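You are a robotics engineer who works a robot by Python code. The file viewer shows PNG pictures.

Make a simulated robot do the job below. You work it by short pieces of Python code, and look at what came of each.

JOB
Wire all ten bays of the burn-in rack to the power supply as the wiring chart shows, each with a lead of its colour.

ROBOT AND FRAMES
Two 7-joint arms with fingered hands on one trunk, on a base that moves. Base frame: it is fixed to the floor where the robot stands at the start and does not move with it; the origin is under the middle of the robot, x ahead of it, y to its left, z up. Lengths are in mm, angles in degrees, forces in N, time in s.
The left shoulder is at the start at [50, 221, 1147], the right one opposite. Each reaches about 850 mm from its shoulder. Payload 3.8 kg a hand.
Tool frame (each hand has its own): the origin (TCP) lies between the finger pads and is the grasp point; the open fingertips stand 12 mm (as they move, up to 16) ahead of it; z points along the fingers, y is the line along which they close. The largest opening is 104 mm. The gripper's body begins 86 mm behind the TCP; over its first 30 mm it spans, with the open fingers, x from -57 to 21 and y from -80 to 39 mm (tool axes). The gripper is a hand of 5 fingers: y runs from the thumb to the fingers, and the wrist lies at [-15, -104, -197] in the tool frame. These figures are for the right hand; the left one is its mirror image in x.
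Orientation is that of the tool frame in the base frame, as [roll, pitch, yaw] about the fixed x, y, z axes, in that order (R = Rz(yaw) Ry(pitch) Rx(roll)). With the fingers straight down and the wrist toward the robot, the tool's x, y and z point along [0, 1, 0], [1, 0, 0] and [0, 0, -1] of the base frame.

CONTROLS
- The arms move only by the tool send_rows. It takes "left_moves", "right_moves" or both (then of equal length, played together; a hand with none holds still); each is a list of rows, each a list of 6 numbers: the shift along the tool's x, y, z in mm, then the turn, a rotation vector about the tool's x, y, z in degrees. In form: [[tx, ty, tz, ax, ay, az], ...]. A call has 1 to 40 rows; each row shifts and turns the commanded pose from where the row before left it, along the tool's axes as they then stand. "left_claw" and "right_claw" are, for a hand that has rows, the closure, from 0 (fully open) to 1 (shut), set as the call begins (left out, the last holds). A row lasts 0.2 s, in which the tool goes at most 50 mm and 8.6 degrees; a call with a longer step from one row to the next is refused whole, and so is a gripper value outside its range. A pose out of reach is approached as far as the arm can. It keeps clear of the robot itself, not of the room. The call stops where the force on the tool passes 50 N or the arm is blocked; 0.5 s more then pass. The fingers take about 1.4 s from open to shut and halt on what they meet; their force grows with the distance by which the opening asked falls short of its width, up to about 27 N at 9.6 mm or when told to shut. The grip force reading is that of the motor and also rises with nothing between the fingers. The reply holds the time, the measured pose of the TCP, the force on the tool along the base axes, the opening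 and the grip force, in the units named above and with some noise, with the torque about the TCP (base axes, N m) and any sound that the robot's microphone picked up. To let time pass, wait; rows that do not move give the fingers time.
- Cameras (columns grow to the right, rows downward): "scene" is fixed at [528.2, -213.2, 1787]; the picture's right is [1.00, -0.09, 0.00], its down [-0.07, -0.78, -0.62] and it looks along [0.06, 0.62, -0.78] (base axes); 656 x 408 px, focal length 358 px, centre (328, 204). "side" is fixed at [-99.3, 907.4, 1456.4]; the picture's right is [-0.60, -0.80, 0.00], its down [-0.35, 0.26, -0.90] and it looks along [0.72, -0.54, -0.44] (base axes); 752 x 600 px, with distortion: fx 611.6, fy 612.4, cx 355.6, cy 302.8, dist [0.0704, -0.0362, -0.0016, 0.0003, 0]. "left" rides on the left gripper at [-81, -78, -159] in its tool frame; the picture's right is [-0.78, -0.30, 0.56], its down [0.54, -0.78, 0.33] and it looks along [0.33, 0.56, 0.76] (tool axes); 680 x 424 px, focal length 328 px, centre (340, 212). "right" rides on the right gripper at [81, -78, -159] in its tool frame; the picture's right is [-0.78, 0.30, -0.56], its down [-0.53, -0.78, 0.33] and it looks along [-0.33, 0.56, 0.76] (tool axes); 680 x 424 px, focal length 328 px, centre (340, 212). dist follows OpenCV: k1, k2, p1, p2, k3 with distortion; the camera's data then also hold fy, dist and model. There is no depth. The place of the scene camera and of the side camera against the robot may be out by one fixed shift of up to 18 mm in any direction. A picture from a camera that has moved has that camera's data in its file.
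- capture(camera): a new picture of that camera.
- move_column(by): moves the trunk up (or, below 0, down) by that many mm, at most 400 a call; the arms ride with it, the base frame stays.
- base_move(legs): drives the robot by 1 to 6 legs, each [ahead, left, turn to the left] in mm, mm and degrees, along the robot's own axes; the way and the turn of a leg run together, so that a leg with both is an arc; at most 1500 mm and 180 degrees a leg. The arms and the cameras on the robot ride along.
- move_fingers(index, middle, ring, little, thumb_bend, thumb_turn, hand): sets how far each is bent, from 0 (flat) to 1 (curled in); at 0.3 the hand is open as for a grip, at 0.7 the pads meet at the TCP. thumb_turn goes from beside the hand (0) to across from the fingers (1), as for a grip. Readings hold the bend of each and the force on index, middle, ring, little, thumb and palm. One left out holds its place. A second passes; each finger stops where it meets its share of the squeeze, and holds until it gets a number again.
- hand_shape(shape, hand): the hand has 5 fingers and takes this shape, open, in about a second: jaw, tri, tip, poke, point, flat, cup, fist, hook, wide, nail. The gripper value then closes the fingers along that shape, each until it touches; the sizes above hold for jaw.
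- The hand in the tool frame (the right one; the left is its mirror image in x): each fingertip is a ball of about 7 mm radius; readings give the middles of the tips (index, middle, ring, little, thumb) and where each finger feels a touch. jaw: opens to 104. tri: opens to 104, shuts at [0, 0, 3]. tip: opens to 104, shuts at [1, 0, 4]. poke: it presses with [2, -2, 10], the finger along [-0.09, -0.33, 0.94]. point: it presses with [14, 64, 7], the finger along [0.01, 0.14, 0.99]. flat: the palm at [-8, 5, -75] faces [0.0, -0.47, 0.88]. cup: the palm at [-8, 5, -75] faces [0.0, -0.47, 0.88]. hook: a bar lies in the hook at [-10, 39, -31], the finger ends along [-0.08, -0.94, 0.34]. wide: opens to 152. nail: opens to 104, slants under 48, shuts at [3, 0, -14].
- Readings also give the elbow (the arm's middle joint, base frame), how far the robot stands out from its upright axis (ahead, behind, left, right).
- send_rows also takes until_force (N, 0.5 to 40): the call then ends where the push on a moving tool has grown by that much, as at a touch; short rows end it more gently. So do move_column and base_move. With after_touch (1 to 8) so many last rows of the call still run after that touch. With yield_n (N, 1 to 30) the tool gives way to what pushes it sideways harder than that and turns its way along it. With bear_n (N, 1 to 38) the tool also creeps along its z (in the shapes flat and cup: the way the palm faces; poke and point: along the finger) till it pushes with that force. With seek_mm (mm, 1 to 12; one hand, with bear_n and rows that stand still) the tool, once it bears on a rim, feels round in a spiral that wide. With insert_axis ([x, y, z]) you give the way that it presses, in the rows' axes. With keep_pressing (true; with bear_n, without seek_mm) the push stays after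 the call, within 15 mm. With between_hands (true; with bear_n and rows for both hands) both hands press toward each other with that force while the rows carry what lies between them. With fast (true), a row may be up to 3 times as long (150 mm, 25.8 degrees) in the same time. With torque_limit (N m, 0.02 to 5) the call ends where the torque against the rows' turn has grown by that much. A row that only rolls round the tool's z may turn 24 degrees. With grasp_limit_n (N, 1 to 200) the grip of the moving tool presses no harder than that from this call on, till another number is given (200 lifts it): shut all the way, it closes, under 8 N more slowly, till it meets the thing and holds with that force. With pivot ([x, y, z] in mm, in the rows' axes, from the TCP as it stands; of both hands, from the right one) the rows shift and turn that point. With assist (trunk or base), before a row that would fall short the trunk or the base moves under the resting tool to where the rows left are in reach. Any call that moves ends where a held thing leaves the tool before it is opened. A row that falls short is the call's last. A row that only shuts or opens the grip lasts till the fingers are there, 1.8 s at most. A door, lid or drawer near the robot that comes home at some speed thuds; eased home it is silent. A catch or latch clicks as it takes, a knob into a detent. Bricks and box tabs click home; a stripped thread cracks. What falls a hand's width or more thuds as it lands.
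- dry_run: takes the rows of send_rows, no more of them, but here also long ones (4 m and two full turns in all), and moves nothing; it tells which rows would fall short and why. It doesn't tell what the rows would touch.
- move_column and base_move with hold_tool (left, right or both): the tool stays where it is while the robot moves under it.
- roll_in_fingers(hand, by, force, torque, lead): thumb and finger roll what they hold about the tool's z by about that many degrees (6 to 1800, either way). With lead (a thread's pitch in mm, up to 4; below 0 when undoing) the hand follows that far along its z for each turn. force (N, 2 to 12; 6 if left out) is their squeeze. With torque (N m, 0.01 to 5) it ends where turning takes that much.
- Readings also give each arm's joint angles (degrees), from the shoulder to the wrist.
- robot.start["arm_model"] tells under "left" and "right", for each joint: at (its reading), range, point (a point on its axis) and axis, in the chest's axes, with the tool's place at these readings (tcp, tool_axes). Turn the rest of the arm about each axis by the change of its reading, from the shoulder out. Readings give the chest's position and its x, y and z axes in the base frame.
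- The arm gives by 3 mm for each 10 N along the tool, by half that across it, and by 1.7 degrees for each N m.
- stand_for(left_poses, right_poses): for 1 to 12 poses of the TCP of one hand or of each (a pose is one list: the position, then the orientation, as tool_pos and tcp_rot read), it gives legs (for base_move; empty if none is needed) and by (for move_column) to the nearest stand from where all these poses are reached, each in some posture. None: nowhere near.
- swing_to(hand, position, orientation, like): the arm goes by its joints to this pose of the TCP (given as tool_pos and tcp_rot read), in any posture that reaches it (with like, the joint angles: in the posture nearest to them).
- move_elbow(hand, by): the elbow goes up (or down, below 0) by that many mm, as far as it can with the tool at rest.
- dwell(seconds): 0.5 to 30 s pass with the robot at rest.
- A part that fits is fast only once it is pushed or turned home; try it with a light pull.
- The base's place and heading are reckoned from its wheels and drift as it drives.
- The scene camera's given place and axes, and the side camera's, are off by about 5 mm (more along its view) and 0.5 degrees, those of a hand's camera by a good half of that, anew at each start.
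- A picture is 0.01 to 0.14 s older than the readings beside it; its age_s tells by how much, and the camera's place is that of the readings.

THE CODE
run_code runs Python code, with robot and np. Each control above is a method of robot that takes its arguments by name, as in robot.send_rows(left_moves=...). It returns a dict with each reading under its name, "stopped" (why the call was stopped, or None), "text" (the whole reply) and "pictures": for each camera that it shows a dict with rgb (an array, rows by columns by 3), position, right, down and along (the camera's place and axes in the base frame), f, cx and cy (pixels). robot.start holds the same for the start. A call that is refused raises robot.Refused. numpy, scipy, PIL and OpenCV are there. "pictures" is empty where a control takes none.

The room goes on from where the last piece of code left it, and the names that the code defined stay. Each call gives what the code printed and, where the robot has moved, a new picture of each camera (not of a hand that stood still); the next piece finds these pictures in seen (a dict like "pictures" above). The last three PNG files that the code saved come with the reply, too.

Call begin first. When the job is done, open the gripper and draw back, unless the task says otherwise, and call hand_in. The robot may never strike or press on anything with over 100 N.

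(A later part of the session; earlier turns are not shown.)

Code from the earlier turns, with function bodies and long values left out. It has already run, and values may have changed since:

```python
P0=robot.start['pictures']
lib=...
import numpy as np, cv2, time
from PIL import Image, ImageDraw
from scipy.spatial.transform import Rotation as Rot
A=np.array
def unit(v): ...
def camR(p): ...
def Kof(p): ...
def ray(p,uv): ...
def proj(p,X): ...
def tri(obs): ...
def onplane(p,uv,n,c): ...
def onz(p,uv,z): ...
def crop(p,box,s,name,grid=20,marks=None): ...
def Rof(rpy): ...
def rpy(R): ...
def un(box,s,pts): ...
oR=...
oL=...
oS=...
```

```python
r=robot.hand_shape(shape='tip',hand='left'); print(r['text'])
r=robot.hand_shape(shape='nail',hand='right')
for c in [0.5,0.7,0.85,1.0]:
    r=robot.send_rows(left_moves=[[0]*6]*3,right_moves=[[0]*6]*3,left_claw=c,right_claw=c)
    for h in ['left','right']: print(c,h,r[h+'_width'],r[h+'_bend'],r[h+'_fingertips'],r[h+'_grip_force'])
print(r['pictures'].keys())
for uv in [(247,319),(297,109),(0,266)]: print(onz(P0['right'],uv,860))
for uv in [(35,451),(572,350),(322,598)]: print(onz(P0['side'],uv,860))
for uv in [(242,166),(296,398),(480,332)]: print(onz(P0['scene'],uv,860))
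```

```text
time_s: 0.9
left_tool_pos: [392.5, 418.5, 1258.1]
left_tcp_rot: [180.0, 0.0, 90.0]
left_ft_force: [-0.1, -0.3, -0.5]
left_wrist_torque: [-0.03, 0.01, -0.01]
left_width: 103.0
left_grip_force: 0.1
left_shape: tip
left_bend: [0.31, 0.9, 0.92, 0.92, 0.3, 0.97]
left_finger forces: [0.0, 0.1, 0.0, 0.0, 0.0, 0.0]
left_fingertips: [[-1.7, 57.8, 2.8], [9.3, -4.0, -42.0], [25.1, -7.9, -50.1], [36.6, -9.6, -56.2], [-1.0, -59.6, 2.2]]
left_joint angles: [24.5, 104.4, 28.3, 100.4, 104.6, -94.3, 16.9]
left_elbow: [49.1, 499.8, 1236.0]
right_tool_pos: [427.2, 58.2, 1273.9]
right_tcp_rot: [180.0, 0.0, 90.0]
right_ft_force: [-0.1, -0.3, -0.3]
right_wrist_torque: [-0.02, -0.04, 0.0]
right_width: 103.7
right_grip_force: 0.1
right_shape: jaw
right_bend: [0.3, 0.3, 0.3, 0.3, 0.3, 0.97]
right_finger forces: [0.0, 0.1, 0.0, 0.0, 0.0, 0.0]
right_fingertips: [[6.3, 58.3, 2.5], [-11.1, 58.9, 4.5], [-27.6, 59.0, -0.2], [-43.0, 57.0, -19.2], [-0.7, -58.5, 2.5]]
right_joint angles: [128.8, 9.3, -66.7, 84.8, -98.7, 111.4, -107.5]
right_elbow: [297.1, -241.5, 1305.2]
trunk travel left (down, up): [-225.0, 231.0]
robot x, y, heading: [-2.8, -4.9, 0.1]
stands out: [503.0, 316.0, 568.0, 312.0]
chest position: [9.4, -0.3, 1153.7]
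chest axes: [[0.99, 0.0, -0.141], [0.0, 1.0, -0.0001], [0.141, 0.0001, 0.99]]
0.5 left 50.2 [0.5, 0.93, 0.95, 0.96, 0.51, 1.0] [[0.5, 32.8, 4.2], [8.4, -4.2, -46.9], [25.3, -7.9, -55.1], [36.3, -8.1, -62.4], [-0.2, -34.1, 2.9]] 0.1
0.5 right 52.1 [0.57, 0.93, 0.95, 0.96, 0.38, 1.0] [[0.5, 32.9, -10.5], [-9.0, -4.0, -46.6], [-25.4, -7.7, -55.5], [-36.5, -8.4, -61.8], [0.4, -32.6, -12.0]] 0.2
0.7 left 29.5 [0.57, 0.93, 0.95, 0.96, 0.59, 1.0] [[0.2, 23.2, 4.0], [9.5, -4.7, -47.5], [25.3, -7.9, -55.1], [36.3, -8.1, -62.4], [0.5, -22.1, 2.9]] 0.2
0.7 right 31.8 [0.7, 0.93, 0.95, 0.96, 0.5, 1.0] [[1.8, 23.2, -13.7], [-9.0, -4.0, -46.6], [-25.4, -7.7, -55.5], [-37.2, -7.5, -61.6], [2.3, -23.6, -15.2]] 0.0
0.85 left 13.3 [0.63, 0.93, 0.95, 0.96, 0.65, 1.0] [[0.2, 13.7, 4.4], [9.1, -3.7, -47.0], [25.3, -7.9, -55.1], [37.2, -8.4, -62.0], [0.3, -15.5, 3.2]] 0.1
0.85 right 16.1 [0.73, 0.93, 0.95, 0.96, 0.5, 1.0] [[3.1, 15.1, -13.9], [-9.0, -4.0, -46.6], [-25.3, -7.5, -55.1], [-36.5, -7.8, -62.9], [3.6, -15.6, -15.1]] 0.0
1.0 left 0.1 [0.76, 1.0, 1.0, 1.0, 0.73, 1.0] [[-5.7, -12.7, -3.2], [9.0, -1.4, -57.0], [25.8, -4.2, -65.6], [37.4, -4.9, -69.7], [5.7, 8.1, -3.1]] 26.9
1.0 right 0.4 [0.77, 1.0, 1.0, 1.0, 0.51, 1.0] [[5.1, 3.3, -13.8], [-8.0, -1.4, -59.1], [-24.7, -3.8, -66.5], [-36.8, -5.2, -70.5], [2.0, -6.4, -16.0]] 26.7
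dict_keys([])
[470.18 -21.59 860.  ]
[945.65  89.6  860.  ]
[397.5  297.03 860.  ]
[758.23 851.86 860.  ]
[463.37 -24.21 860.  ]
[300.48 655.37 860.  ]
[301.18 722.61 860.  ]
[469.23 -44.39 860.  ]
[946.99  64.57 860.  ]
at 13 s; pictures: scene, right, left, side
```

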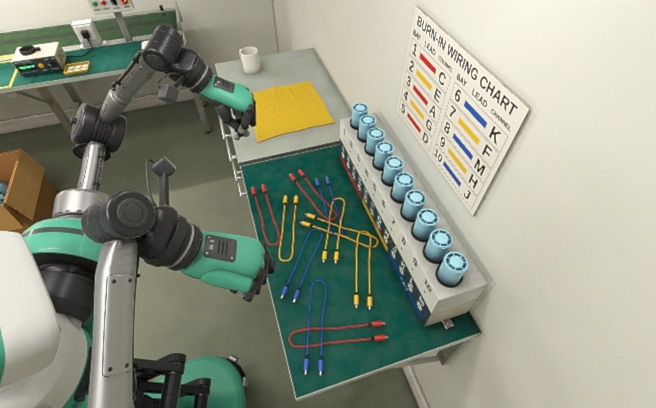

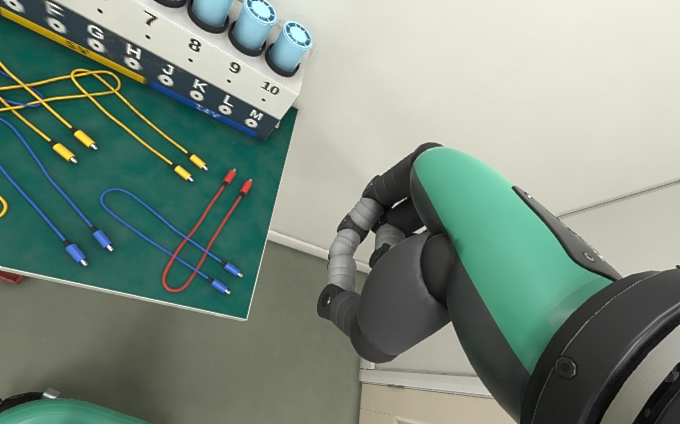

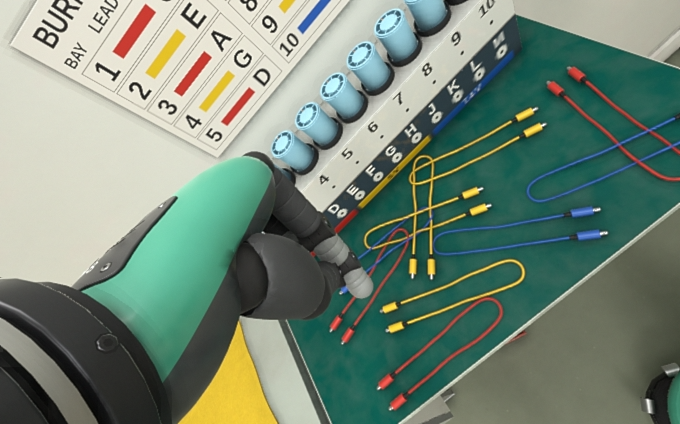

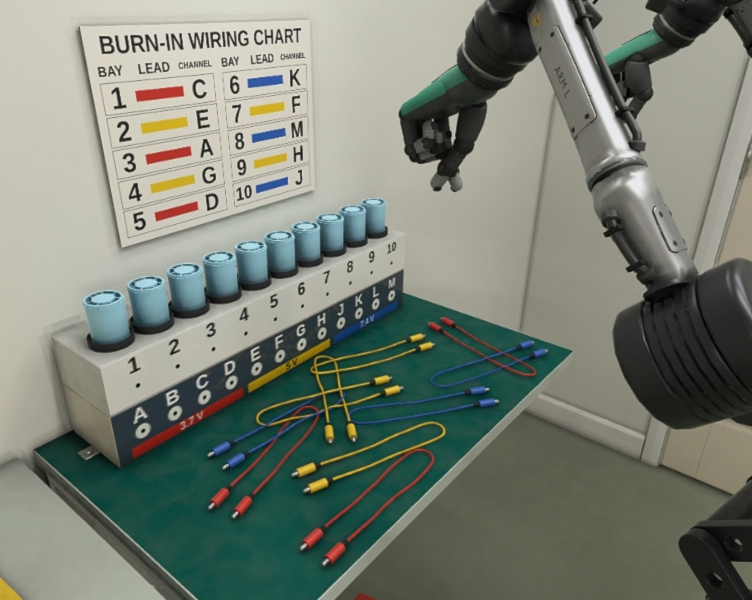

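```python
lib2=r'''
AM=robot.start['arm_model']
ST={'r':None}
def upd(r): ST['r']=r; return r
def pose(h,r=None):
    r=r or ST['r']; return A(r[h+'_tool_pos'],float),Rof(r[h+'_tcp_rot'])
def chest(r=None):
    r=r or ST['r']; return A(r['chest position'],float),A(r['chest axes'],float).T
def rotm(ax,deg):
    t=np.radians(deg); x,y,z=ax; K=A([[0,-z,y],[z,0,-x],[-y,x,0]]); return np.eye(3)+np.sin(t)*K+(1-np.cos(t))*K@K
_AM={h:(A(AM[h]['at']),A(AM[h]['point']),A([unit(a) for a in AM[h]['axis']]),A(AM[h]['tcp']),Rot.from_matrix(A(AM[h]['tool_axes']).T).as_matrix(),A(AM[h]['range'])) for h in AM}
def fk(h,q,ch=None,full=False):
    at,pt,ax,tcp,TR,rg=_AM[h]; cp,cR=ch or chest()
    R=cR.copy();t=cp.copy();ps=[];axs=[]
    for i in range(7):
        ps.append(R@pt[i]+t);axs.append(R@ax[i])
        Ri=rotm(ax[i],q[i]-at[i]); t=t+R@(pt[i]-Ri@pt[i]); R=R@Ri
    if full: return R@tcp+t,R@TR,A(ps),A(axs)
    return R@tcp+t,R@TR
def ik(h,p,R,q0,ch=None,it=60,margin=4):
    rg=_AM[h][5]; q=A(q0,float).copy()
    for k in range(it):
        pp,RR,ps,axs=fk(h,q,ch,True)
        e=np.r_[p-pp,200*Rot.from_matrix(R@RR.T).as_rotvec()]
        if np.linalg.norm(e)<0.3: return q,0.
        J=np.r_[np.cross(axs,pp-ps).T,200*axs.T]
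        free=np.ones(7,bool)
        for _ in range(2):
            Jf=J*free
            dq=np.degrees(Jf.T@np.linalg.solve(Jf@Jf.T+100*np.eye(6),e))
            bad=((q<=rg[:,0]+margin)&(dq<0))|((q>=rg[:,1]-margin)&(dq>0))
            if not bad.any(): break
            free&=~bad
        m=np.abs(dq).max()
        if m>20: dq*=20/m
        q=np.clip(q+dq,rg[:,0]+margin,rg[:,1]-margin)
    return q,np.linalg.norm(e)
def rows_to(p0,R0,p1,R1,step=30,ang=7,nmin=1):
    rv=Rot.from_matrix(R0.T@R1).as_rotvec(degrees=True)
    n=int(max(nmin,np.ceil(np.linalg.norm(p1-p0)/step),np.ceil(np.linalg.norm(rv)/ang)))
    rows=[];R=R0.copy();d=(p1-p0)/n;dR=Rot.from_rotvec(rv/n,degrees=True).as_matrix()
    for i in range(n):
        rows.append([float(v) for v in np.r_[R.T@d,rv/n]]); R=R@dR
    return rows
def go(h,p=None,R=None,step=30,ang=7,claw=None,via=(),v=True,hold=0,**kw):
    p0,R0=pose(h); p=p0 if p is None else A(p,float); R=R0 if R is None else R
    rows=[]
    for (pv,Rv) in list(via)+[(p,R)]:
        Rv=R0 if Rv is None else Rv; pv=A(pv,float)
        rows+=rows_to(p0,R0,pv,Rv,step,ang); p0,R0=pv,Rv
    rows+=[[0.]*6]*hold
    while rows:
        a={h+'_moves':rows[:40]}; rows=rows[40:]
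        if claw is not None: a[h+'_claw']=claw
        r=upd(robot.send_rows(**a,**kw))
        if r['stopped']: break
    pp,RR=pose(h); ea=np.degrees(Rot.from_matrix(RR.T@R).magnitude())
    if v or r['stopped']: print(h,'at',pp,'err',pp-p,round(ea,1),'F',r[h+'_ft_force'],'w',r[h+'_width'],'STOP '+str(r['stopped']) if r['stopped'] else '')
    return r
def claw(h,c,n=2,**kw):
    return upd(robot.send_rows(**{h+'_moves':[[0.]*6]*n,h+'_claw':c},**kw))
def cap(c):
    r=upd(robot.capture(camera=c)); p=r['pictures'][c]
    if c in('left','right'): p['tp'],p['tR']=pose(c,r); p['hand']=c
    p['base']=r['robot x, y, heading']
    return p
def Rz(a): return rotm([0,0,1],a)
def Ry(a): return rotm([0,1,0],a)
def Rx(a): return rotm([1,0,0],a)
def gripR(h,phi,tilt,roll=0):
    # pin heading phi, fingers leaning toward the pin by tilt, roll about the pin axis
    t=np.radians(tilt); z=A([np.sin(t),0,-np.cos(t)]); x=A([np.cos(t),0,np.sin(t)])*(1 if h=='right' else -1)
    return Rz(phi)@Rx(roll)@np.stack([x,np.cross(z,x),z],1)
'''
exec(lib2)
upd(robot.send_rows(left_moves=[[0]*6]*3,right_moves=[[0]*6]*3,left_claw=.7,right_claw=.7))
upd(robot.hand_shape(shape='tip',hand='right'))
r=upd(robot.send_rows(left_moves=[[0]*6]*3,right_moves=[[0]*6]*3,left_claw=.85,right_claw=.85))
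for h in ['left','right']: print(h,r[h+'_width'],r[h+'_bend'],r[h+'_fingertips'],fk(h,r[h+'_joint angles'])[0],pose(h)[0])
pl=cap('left');pr=cap('right')
for p in (pl,pr):
    print(p['tR'].T@(p['position']-p['tp']), p['tR'].T@camR(p))
crop(pl,(230,170,450,370),5,'a.png',marks=[proj(pl,pl['tp']+pl['tR']@A(x)) for x in r['left_fingertips'][::4]+[[0,0,0]]])
crop(pr,(230,170,450,370),5,'b.png',marks=[proj(pr,pr['tp']+pr['tR']@A(x)) for x in r['right_fingertips'][::4]+[[0,0,0]]])
print(robot.stand_for(left_poses=[[690,560,901]+list(rpy(gripR('left',12,35)))],right_poses=[[760,200,901]+list(rpy(gripR('right',12,35)))]))
```

```text
left 16.8 [0.64, 0.93, 0.95, 0.96, 0.64, 1.0] [[0.6, 14.3, 4.5], [9.5, -2.9, -47.2], [25.0, -6.6, -55.8], [36.8, -8.2, -62.2], [-0.8, -15.9, 3.2]] [ 390.71  417.07 1259.98] [ 392.6  418.5 1258. ]
right 14.5 [0.64, 0.93, 0.95, 0.96, 0.64, 1.0] [[-0.1, 13.8, 4.0], [-9.3, -4.3, -47.1], [-24.9, -7.3, -54.5], [-36.6, -8.6, -62.3], [0.2, -16.0, 1.9]] [ 424.86   57.43 1274.97] [ 427.3   58.2 1273.8]
Traceback (most recent call last):
  File "code5", line 81, in <module>
    pl=cap('left');pr=cap('right')
KeyError: 'left_tool_pos'
at 18 s; pictures: scene, right, left, side
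```

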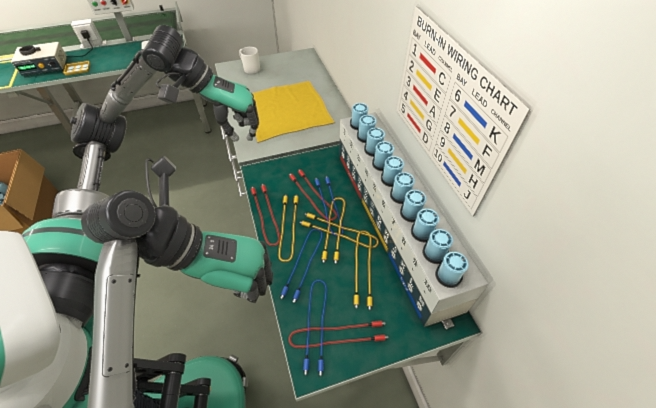

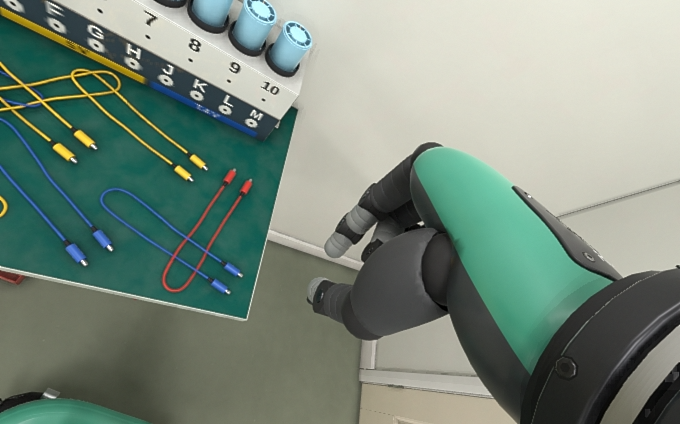

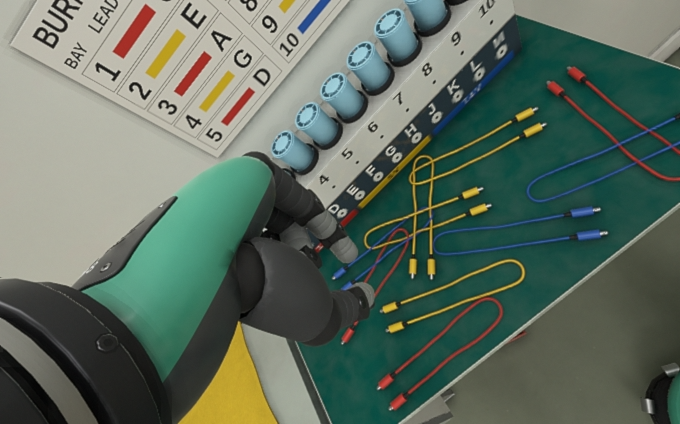

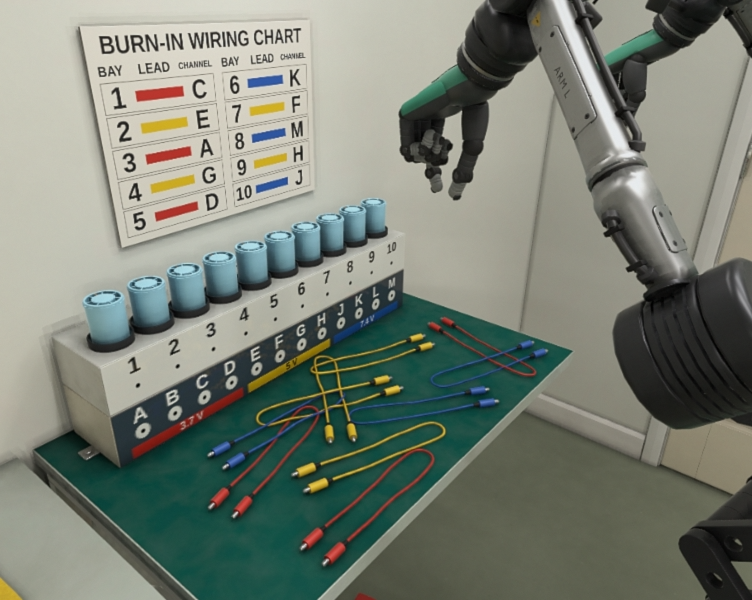

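```python
print(ST['r'])  if False else None
print({k:v for k,v in ST['r'].items() if k!='pictures'})
r=upd(robot.dwell(seconds=0.5))
def cap(c):
    p=robot.capture(camera=c)['pictures'][c]; p['cam']=c
    if c in('left','right'): p['tp'],p['tR']=pose(c); p['tips']=A(ST['r'][c+'_fingertips'])
    p['base']=ST['r']['robot x, y, heading']
    return p
pl=cap('left');pr=cap('right')
for p in (pl,pr):
    print(p['tR'].T@(p['position']-p['tp']), np.round(p['tR'].T@camR(p),4).tolist())
crop(pl,(230,170,450,370),5,'a.png',marks=[proj(pl,pl['tp']+pl['tR']@A(x)) for x in r['left_fingertips'][::4]+[[0,0,0]]])
crop(pr,(230,170,450,370),5,'b.png',marks=[proj(pr,pr['tp']+pr['tR']@A(x)) for x in r['right_fingertips'][::4]+[[0,0,0]]])
print(robot.stand_for(left_poses=[[690,560,901]+list(rpy(gripR('left',12,35)))],right_poses=[[760,200,901]+list(rpy(gripR('right',12,35)))]))
```

```text
{'stopped': None, 'text': 'taken', 'taken': ''}
[ -80.7  -78.2 -158.5] [[-0.7755, 0.5357, 0.334], [-0.2977, -0.7769, 0.5548], [0.5567, 0.3308, 0.762]]
[  81.5  -78.9 -160.7] [[-0.7755, -0.5361, -0.3335], [0.2979, -0.7764, 0.5553], [-0.5567, 0.3313, 0.7618]]
{'stopped': None, 'text': 'legs: [[225.0, 150.0, 0.0]]\nby: 0.0', 'legs': [[225.0, 150.0, 0.0]], 'by': 0.0, 'pictures': {}}
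at 18 s; pictures: scene, side, a.png, b.png
```

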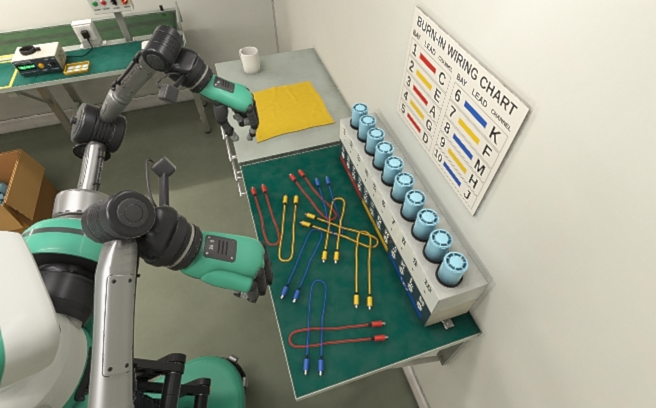

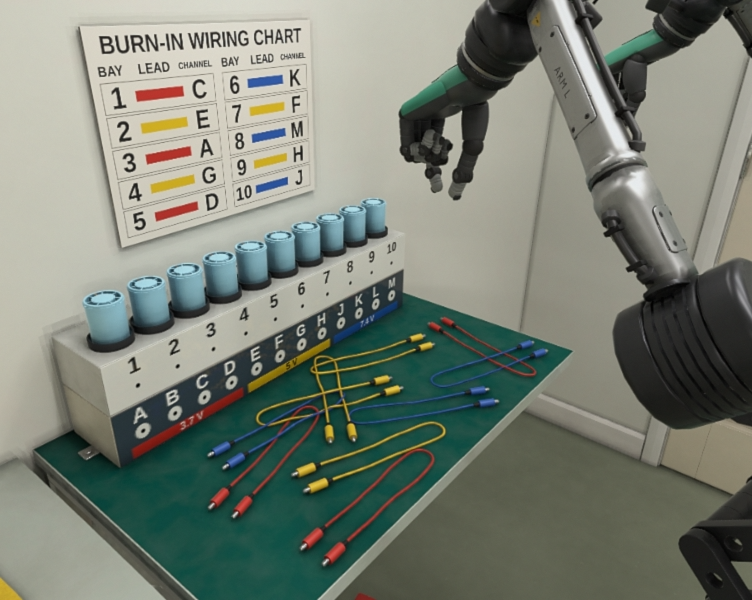

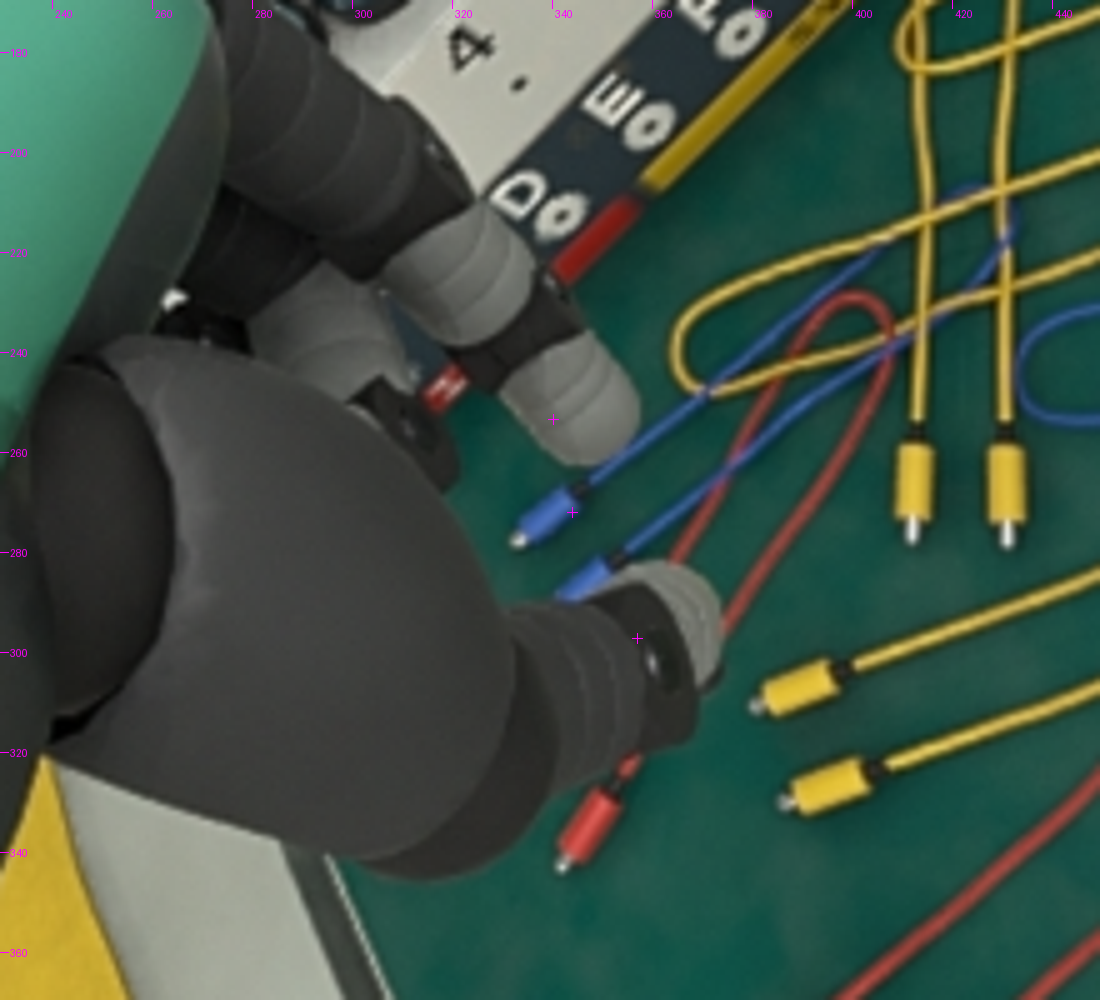

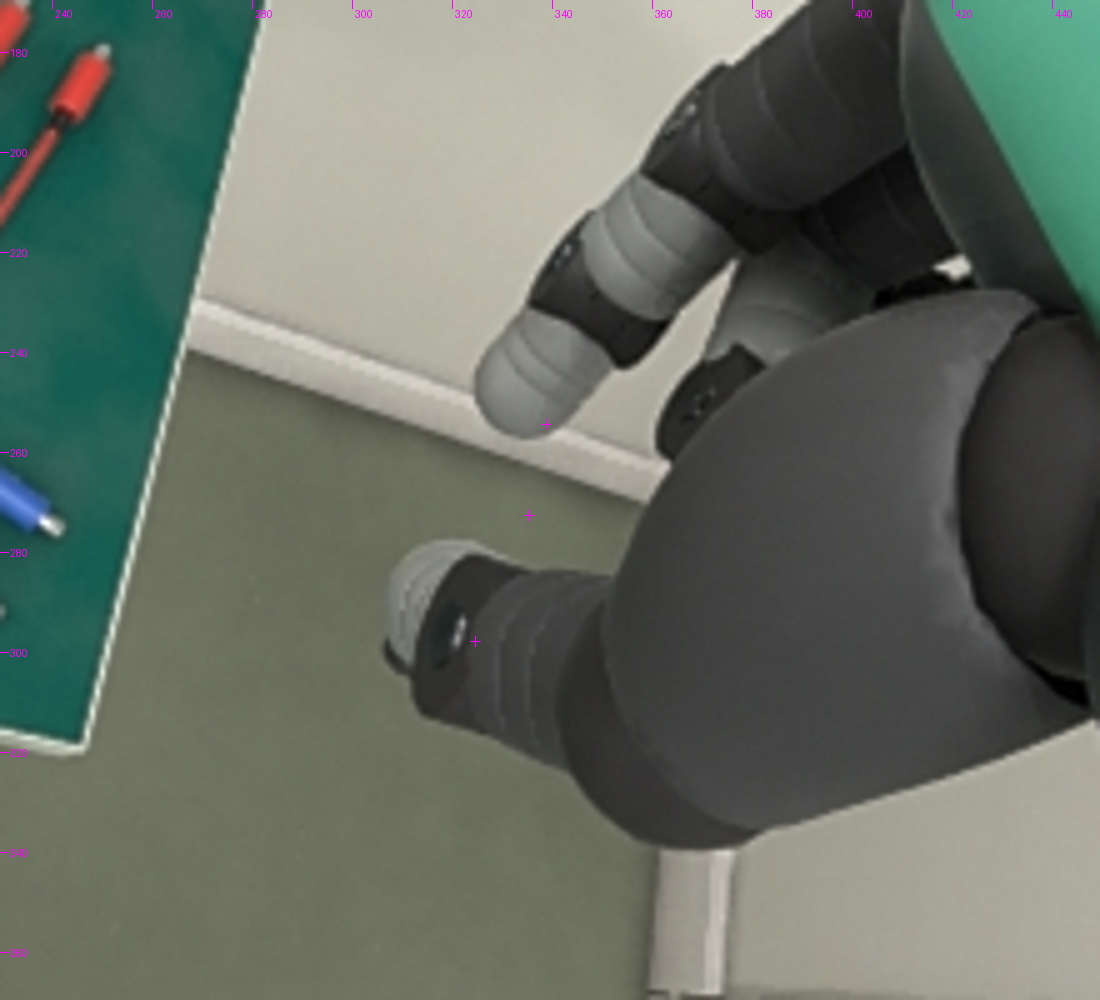

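```python
TH=12.5
def toW(n,t,z): return Rz(TH)@A([n,t,z],float)
def toN(X): return Rz(-TH)@A(X,float)
print(tri([(P0['right'],(24,277)),(P0['left'],(526,333))]))
print(toN(onz(P0['side'],(365,596),0)),toN(onz(P0['right'],(24,277),0)),toN(onz(P0['left'],(526,333),0)))
for uv in [(245,385),(50,190),(30,230)]: print(uv,onz(P0['scene'],uv,0),onz(P0['scene'],uv,250))
print('handles',toN(onz(P0['scene'],(240,195),800)))
for uv in [(247,319),(297,109),(0,266)]: print(toN(onz(P0['right'],uv,860)))
crop(P0['scene'],(0,130,330,408),4,'a.png')
crop(P0['left'],(380,270,680,424),4,'b.png')
crop(P0['right'],(0,250,300,424),4,'c.png')
```

```text
(array([441.88, 438.4 , 105.82]), array([18.37, 18.37]))
[835.1   14.66   0.  ] [558.19 349.9    0.  ] [518.65 342.4    0.  ]
(245, 385) [185.17 186.14   0.  ] [233.16 130.27 250.  ]
(50, 190) [-1156.08  1482.93     0.  ] [-920.45 1245.64  250.  ]
(30, 230) [-1151.96  1163.19     0.  ] [-916.9   970.63  250.  ]
handles [418.84 559.61 800.  ]
[ 454.36 -122.84  860.  ]
[ 942.63 -117.2   860.  ]
[452.37 203.95 860.  ]
at 18 s; pictures: a.png, b.png, c.png
```

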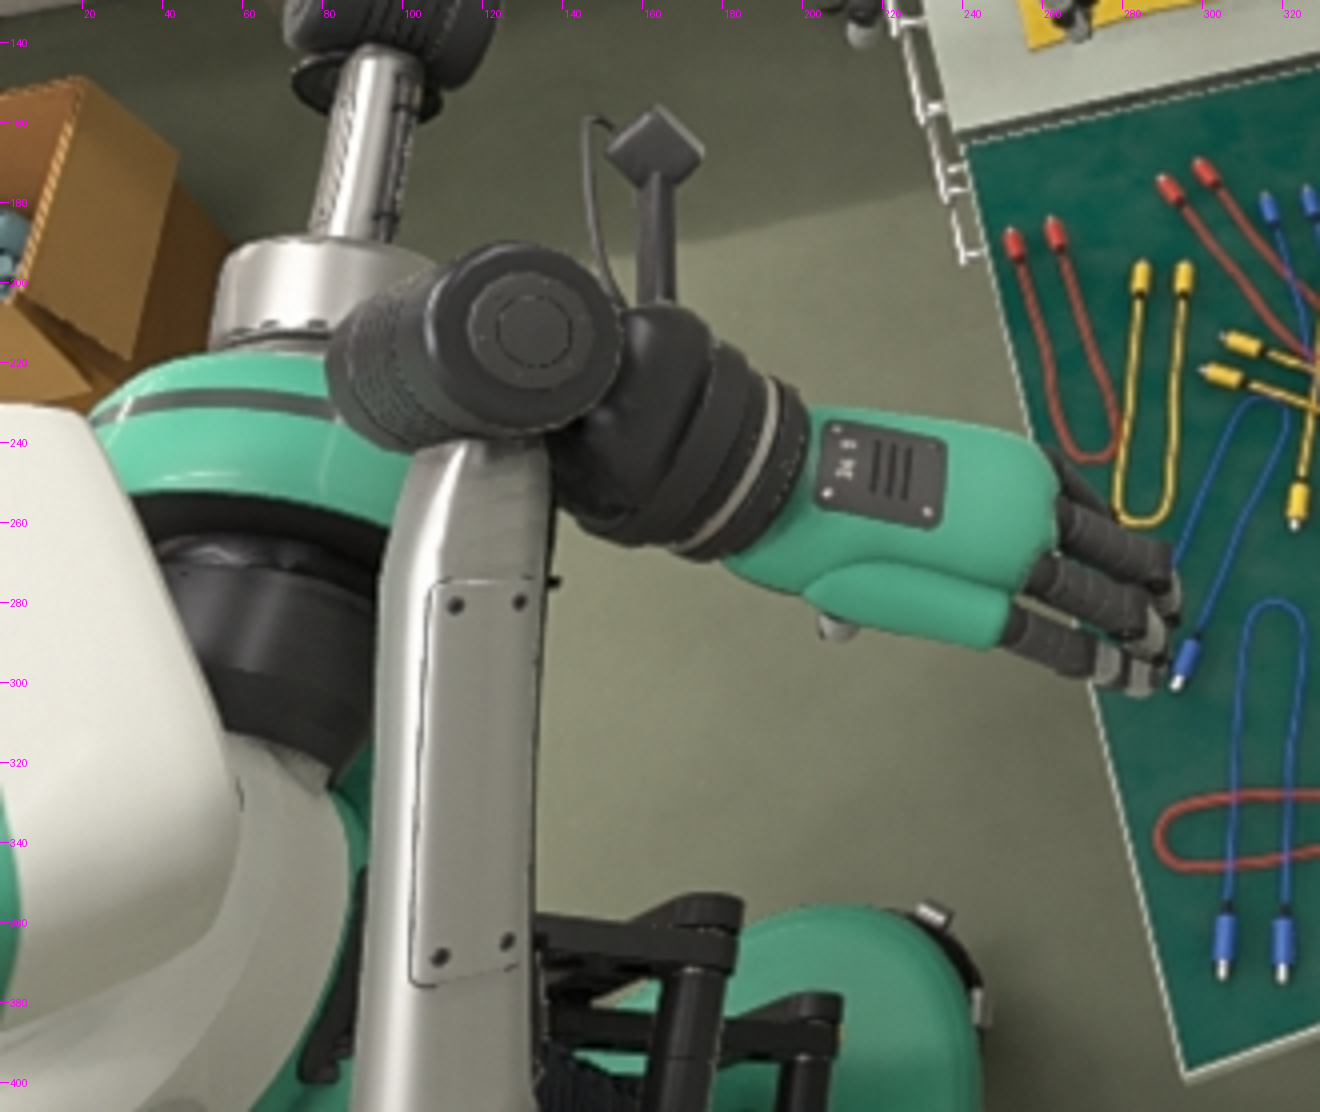

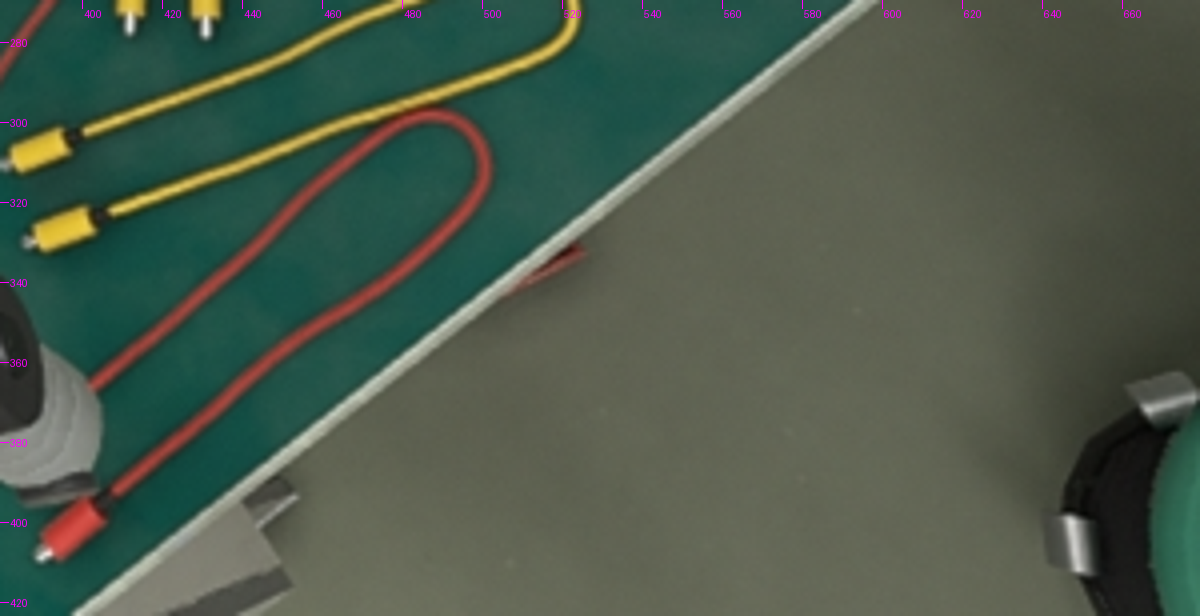

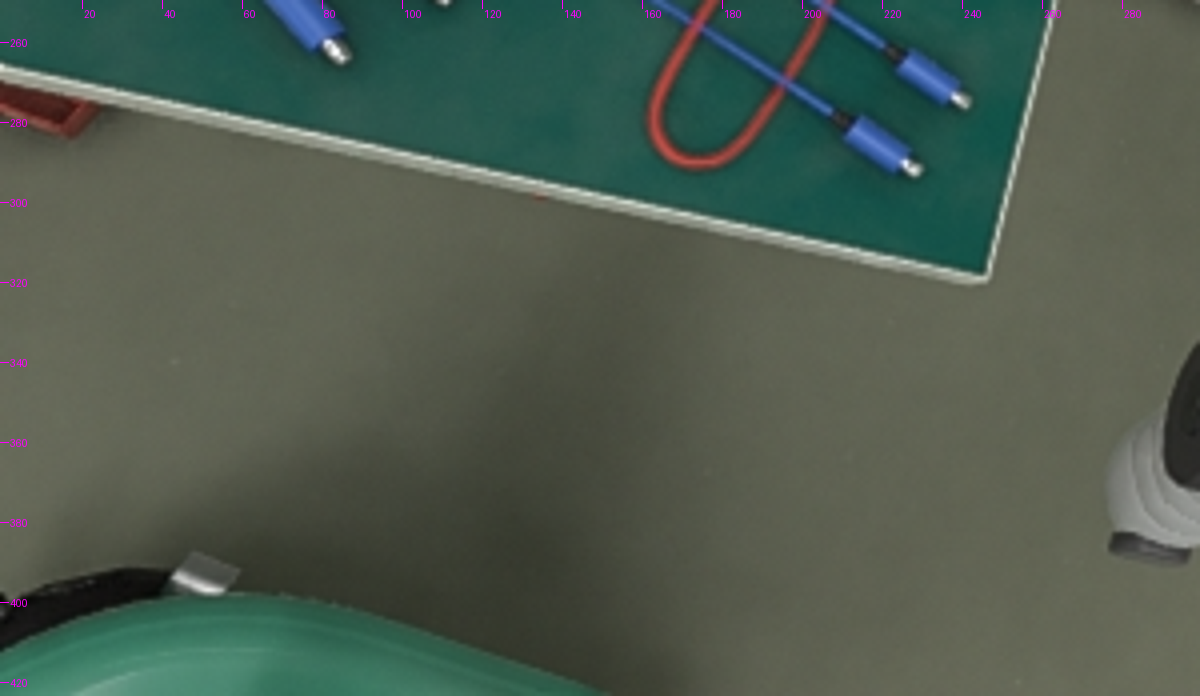

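```python
lib3=r'''
rng=np.random.default_rng(0)
def marg(h,q):
    rg=_AM[h][5]; return np.minimum(q-rg[:,0],rg[:,1]-q)
def iks(h,p,R,ch=None,n=16,seeds=()):
    rg=_AM[h][5]; out=[]
    for i in range(n+len(seeds)):
        q0=seeds[i] if i<len(seeds) else rg[:,0]+(rg[:,1]-rg[:,0])*rng.uniform(.15,.85,7)
        q,e=ik(h,p,R,q0,ch,it=40)
        if e<1: out.append(q)
    return out
'''
exec(lib3)
ch0=(A([9.5,0,1153.7]),chest()[1])
import time;t0=time.time()
h='left'
print('insert poses, robot frame; rows x, cols y')
for x in [660,600]:
  for z in [901,975]:
    s=''
    for y in [-200,-100,0,100,200,300,400,500,600]:
        qs=iks(h,A([x,y,z]),gripR(h,0,35),ch0,8)
        s+='%5.0f'%(max([marg(h,q).min() for q in qs]) if qs else -1)
    print(x,z,s)
print('pick')
for x in [400,520]:
  for phi in range(-180,180,30):
    s=''
    for y in [-200,0,200,400,600]:
        qs=iks(h,A([x,y,868]),gripR(h,phi,35),ch0,8)
        s+='%5.0f'%(max([marg(h,q).min() for q in qs]) if qs else -1)
    print(x,phi,s)
print(time.time()-t0)
```

```text
insert poses, robot frame; rows x, cols y
660 901    -1   -1    4   12   17   20   32   37   51
660 975    -1   -1   15   14   19   20   30   20   41
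600 901    -1   -1    4   10   15   19   29   39   52
600 975    -1   -1   16    7   21   12   24   32   43
pick
400 -180    16    8   32    8   -1
400 -150     7   39   26   15   -1
400 -120    41   22   27   39   -1
400 -90    34    9   10   31   32
400 -60     8    8   -1   17   42
400 -30    -1   15   -1    5   31
400 0    -1    5    8    4   27
400 30    -1    4   14   12   20
400 60    -1    4    5    5   10
400 90    -1   -1    4    6   18
400 120    -1    4   13    5   10
400 150    -1    4   11    5   -1
520 -180    -1   18   15   -1   -1
520 -150    16   25   34   -1   -1
520 -120    33   50   44   37   -1
520 -90    31   33   33   46   -1
520 -60    17   28   20   37   27
520 -30    -1   24   19   10   53
520 0    -1    6    7   15   48
520 30    -1    5    6   10   23
520 60    -1   -1    4    7   23
520 90    -1   -1   -1    4   -1
520 120    -1   -1   -1   -1   -1
520 150    -1   -1   -1   -1   -1
38.81905961036682
at 18 s; pictures: none, as the robot has not moved
```

```python
def show(h,p,R,n=30,ch=None):
    qs=iks(h,A(p,float),R,ch,n); qs.sort(key=lambda q:-marg(h,q).min())
    for q in qs[:12]: print(np.round(q),'m',round(marg(h,q).min()),'elbow',np.round(fk(h,q,ch,True)[2][3]))
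show('left',[600,560,1000],gripR('left',12,35))
print()
show('left',[560,320,900],gripR('left',-80,35))
print(ST['r']['right_joint angles'])
for uv in [(362,372),(360,424),(440,392),(680,185),(560,215)]: print(uv,toN(onz(P0['right'],uv,0)))
for uv in [(655,490),(530,425),(750,520)]: print(uv,toN(onz(P0['side'],uv,0)))
```

```text
[101.  70. -93.  85.  42. -82. 132.] m 33 elbow [ 174.  486. 1153.]
[ 99.  71. -91.  85.  42. -82. 132.] m 33 elbow [ 174.  486. 1150.]
[ 113.   70. -109.   85. -134.   79.  -45.] m 30 elbow [ 174.  485. 1173.]
[ 121.   69. -118.   85. -131.   77.  -43.] m 29 elbow [ 175.  483. 1186.]
[ 51.  16.  20.  85. -31. -88.  77.] m 27 elbow [259. 310. 964.]
[  57.    4.   32.   85.  136.   81. -112.] m 27 elbow [284. 256. 976.]
[ 69.  66. -50.  85.  30. -88. 123.] m 27 elbow [ 178.  479. 1097.]
[ 64.  65. -44.  85.  27. -90. 121.] m 25 elbow [ 180.  476. 1086.]
[ 50.  20.  16.  85. -26. -90.  81.] m 25 elbow [250. 329. 964.]
[ 53.  57. -24.  85.  16. -93. 113.] m 22 elbow [ 188.  458. 1046.]
[ 51.  54. -19.  85.  12. -94. 110.] m 21 elbow [ 192.  450. 1034.]
[  67.   -9.   49.   85.  121.   69. -122.] m 14 elbow [ 310.  199. 1016.]

[ 78.  80. -83.  99.  97. -30.  33.] m 45 elbow [ 124.  504. 1125.]
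[ 84.  80. -89.  99.  98. -29.  33.] m 45 elbow [ 125.  504. 1129.]
[ 84.  80. -89.  99.  98. -29.  33.] m 45 elbow [ 125.  504. 1129.]
[ 25.  67. -17.  99.  81. -47.  33.] m 45 elbow [ 112.  485. 1039.]
[ 46.  77. -47.  99.  90. -36.  34.] m 45 elbow [ 117.  501. 1094.]
[ 22.  35.  10.  99.  58. -73.  22.] m 42 elbow [133. 394. 927.]
[ 27.  17.  22.  99.  44. -86.  11.] m 29 elbow [166. 317. 897.]
[  83.   80.  -89.   99.  -82.   29. -147.] m 25 elbow [ 124.  504. 1129.]
[ 106.   80. -114.   99.  -78.   25. -148.] m 24 elbow [ 129.  503. 1147.]
[-32. 126.   4.  99.  27.  11. 130.] m 21 elbow [ 182.  457. 1261.]
[-33. 121.   8.  99.   1.  10. 153.] m 19 elbow [ 172.  469. 1246.]
[ -50.  105.   37.   99.  -67.   19. -153.] m 16 elbow [ 139.  499. 1177.]
[128.8, 9.3, -66.7, 84.8, -98.7, 111.4, -107.5]
(362, 372) [  454.86 -1030.42     0.  ]
(360, 424) [  237.84 -1043.78     0.  ]
(440, 392) [  422.56 -1590.47     0.  ]
(680, 185) [  6446.35 -11447.26      0.  ]
(560, 215) [ 2363.59 -3599.3      0.  ]
(655, 490) [ 375.07 -919.6     0.  ]
(530, 425) [ 837.32 -967.95    0.  ]
(750, 520) [ 117.91 -976.81    0.  ]
at 18 s; pictures: none, as the robot has not moved
```

```python
lib4=r'''
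NAMES=[str(i) for i in range(1,11)]+list('ABCDEFGHJKLM')
RK=dict(x=0.,y=0.,th=12.5,sb=63.,sc=52.5,zb=975.,zc=901.)
RK['x'],RK['y']=toW(801,270,0)[:2]
def sock_local(k,rk=None):
    rk=rk or RK; i=NAMES.index(k)
    return A([0,(4.5-i)*rk['sb'],rk['zb']]) if i<10 else A([rk.get('dn',0),(5.5-(i-10))*rk['sc']+rk.get('dt',0),rk['zc']])
def L2W(X,rk=None):
    rk=rk or RK; return A(X,float)@Rz(rk['th']).T+[rk['x'],rk['y'],0]
def W2L(X,rk=None):
    rk=rk or RK; return (A(X,float)-[rk['x'],rk['y'],0])@Rz(rk['th'])
def sock(k,rk=None): return L2W(sock_local(k,rk),rk)
HM=np.zeros((424,680),np.uint8)
cv2.fillPoly(HM,[A([(0,270),(80,280),(175,180),(235,143),(280,143),(330,195),(370,250),(382,305),(335,352),(240,330),(190,424),(0,424)],np.int32)],1)
HMASK={'left':HM,'right':HM[:,::-1].copy()}
def dry(h,p,R,via=()):
    p0,R0=pose(h);rows=[]
    for pv,Rv in list(via)+[(p,R)]:
        rows+=rows_to(p0,R0,A(pv,float),Rv,100,25);p0,R0=A(pv,float),Rv
    return robot.dry_run(**{h+'_moves':rows})
'''
exec(lib4)
print(dry('left',toW(560,330,1120),gripR('left',-70,10)))
print(dry('left',toW(600,400,1050),gripR('left',12,35)))
CAL=[]
def calshot(h):
    upd(robot.dwell(seconds=0.6)); p=cap(h); CAL.append(p); return p
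calshot('left');calshot('right')
go('left',toW(520,330,1120),gripR('left',-70,10)); print(ST['r']['left_joint angles'],ST['r']['chest position'])
p=calshot('left')
```

```text
{'stopped': None, 'text': 'every row is in reach\nleft fingertips at the last pose, as now bent (base frame): [[488.0, 447.0, 1117.0], [466.0, 457.0, 1165.0], [457.0, 472.0, 1170.0], [451.0, 484.0, 1175.0], [460.0, 436.0, 1118.0]]', 'every row is in reach': '', 'left fingertips at the last pose, as now bent (base frame)': [[488.0, 447.0, 1117.0], [466.0, 457.0, 1165.0], [457.0, 472.0, 1170.0], [451.0, 484.0, 1175.0], [460.0, 436.0, 1118.0]], 'pictures': {}}
{'stopped': None, 'text': 'every row is in reach\nleft fingertips at the last pose, as now bent (base frame): [[498.0, 534.0, 1047.0], [466.0, 509.0, 1084.0], [449.0, 502.0, 1081.0], [436.0, 498.0, 1080.0], [504.0, 504.0, 1048.0]]', 'every row is in reach': '', 'left fingertips at the last pose, as now bent (base frame)': [[498.0, 534.0, 1047.0], [466.0, 509.0, 1084.0], [449.0, 502.0, 1081.0], [436.0, 498.0, 1080.0], [504.0, 504.0, 1048.0]], 'pictures': {}}
left at [ 436.2  433.5 1120.4] err [-0.05 -1.23  0.4 ] 0.3 F [0.2, 0.1, 0.6] w 16.8 
[22.9, 72.1, 26.8, 114.4, 71.6, -100.0, 36.8] [9.3, -0.5, 1153.7]
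at 22 s; pictures: scene, left, side
```

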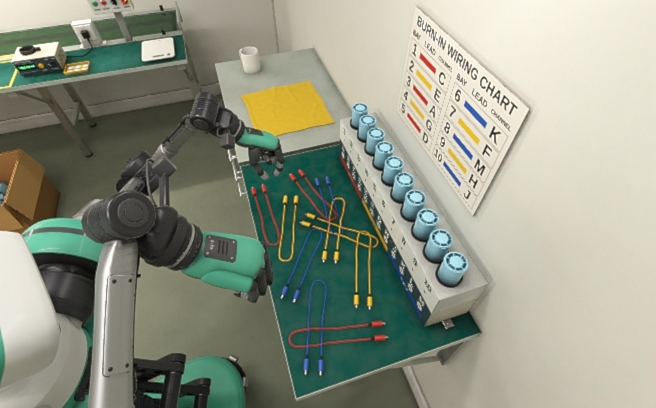

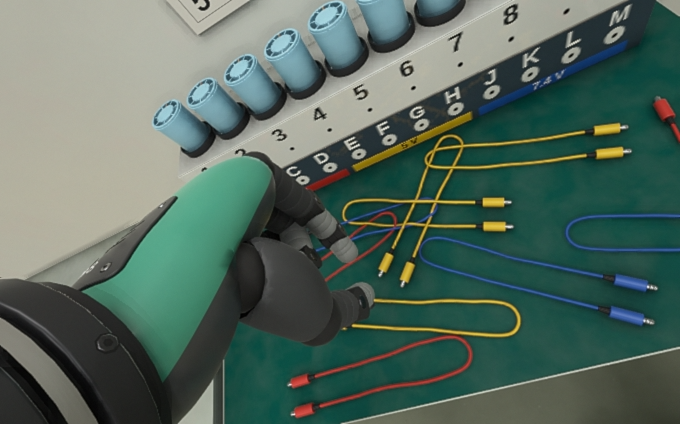

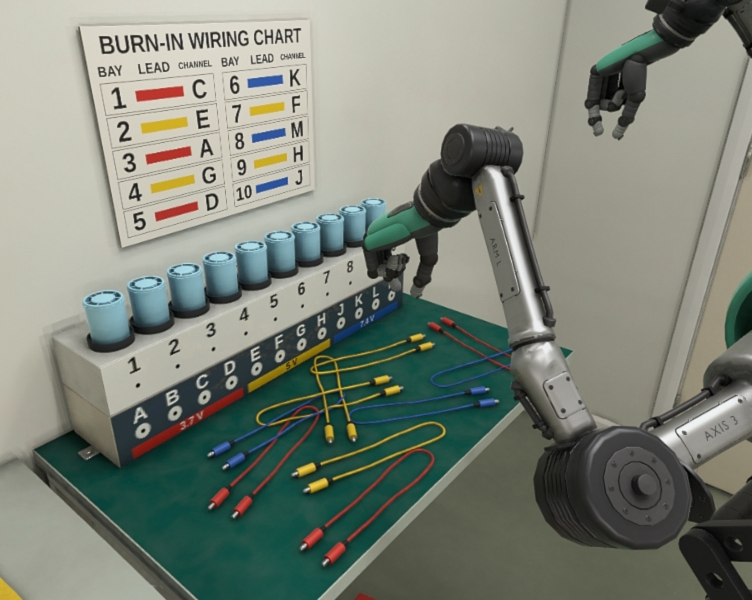

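```python
def montage(ims,name,cols=3,s=1.):
    ims=[Image.fromarray(i['rgb']) if isinstance(i,dict) else i for i in ims]
    w=int(max(i.width for i in ims)*s);hh=int(max(i.height for i in ims)*s)
    M=Image.new('RGB',(w*min(cols,len(ims)),hh*((len(ims)+cols-1)//cols)))
    for k,i in enumerate(ims): M.paste(i.resize((int(i.width*s),int(i.height*s)),Image.BICUBIC),((k%cols)*w,(k//cols)*hh))
    M.save(name)
n0=len(CAL)
for (n,t,z,phi,tilt,roll) in [(560,420,1020,-80,35,0),(640,420,980,-50,35,0),(660,450,960,-20,35,0),(650,430,1000,12,35,0),(620,400,1020,12,65,0),(620,450,1020,12,45,-25),(640,350,960,-50,55,15),(640,250,960,-90,35,0),(600,250,1000,-120,25,0)]:
    p,R=toW(n,t,z),gripR('left',phi,tilt,roll)
    d=dry('left',p,R)['text']
    if 'every row' not in d: print('skip',d[:200]); continue
    go('left',p,R); print(ST['r']['left_joint angles'],ST['r']['left_elbow'],ST['r']['chest position'])
    calshot('left')
montage(CAL[n0:],'a.png',3,0.8)
```

```text
left at [ 456.4  529.6 1019.6] err [ 0.58 -1.65 -0.4 ] 0.4 F [0.9, -0.7, 1.1] w 16.8 
[20.6, 54.4, 37.2, 83.4, 79.6, -94.6, 4.5] [106.3, 469.1, 1004.2] [9.3, -0.6, 1153.7]
left at [534.1 550.1 979.7] err [ 0.18  1.53 -0.3 ] 0.2 F [0.1, -0.2, -0.4] w 16.8 
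[19.3, 50.0, 28.6, 89.7, 56.6, -74.9, 32.7] [110.9, 453.4, 977.6] [11.4, 0.1, 1153.8]
left at [546.7 580.7 960.2] err [-0.26 -1.48  0.2 ] 0.1 F [0.6, -0.9, 1.0] w 16.8 
[19.3, 45.8, 23.2, 95.8, 26.9, -74.5, 66.2] [115.5, 437.3, 961.6] [11.4, 0.2, 1153.8]
left at [ 539.2  562.6 1001.4] err [-2.32  2.11  1.4 ] 0.8 F [0.9, 0.4, 0.6] w 16.8 
[32.8, 43.1, 7.5, 100.7, -0.1, -99.3, 97.6] [163.8, 424.4, 969.3] [11.5, -0.1, 1153.6]
left at [ 520.   525.1 1020.8] err [1.27 0.39 0.8 ] 0.4 F [0.2, 0.5, 0.1] w 16.8 
[9.6, 33.7, 17.9, 122.0, -13.2, -78.7, 117.1] [84.5, 391.4, 908.9] [10.9, 0.0, 1152.4]
left at [ 508.7  574.  1020. ] err [0.79 0.47 0.  ] 0.5 F [-0.5, -0.1, 0.9] w 16.8 
[27.6, 40.1, 28.5, 104.5, 19.4, -100.0, 101.6] [145.4, 418.4, 952.0] [11.3, 0.4, 1152.1]
left at [550.9 480.7 960.9] err [1.82 0.48 0.9 ] 0.3 F [0.7, -0.5, -0.3] w 16.8 
[4.3, 36.0, 32.6, 101.3, 66.3, -46.9, 26.5] [57.7, 405.0, 918.9] [11.1, 0.1, 1152.4]
left at [568.1 381.  959.7] err [-2.62 -1.6  -0.3 ] 0.3 F [-0.6, 0.3, -0.1] w 16.8 
[35.5, 51.6, 0.8, 82.8, 81.8, -76.1, 8.0] [161.1, 449.0, 1002.5] [11.4, 0.0, 1152.3]
left at [531.9 372.5 998.8] err [ 0.23 -1.44 -1.2 ] 0.3 F [0.4, 0.3, 0.3] w 16.8 
[51.7, 51.9, -7.8, 75.5, 88.1, -96.1, -16.8] [198.2, 448.5, 1034.0] [11.2, 0.0, 1152.4]
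at 41 s; pictures: scene, left, side, a.png
```

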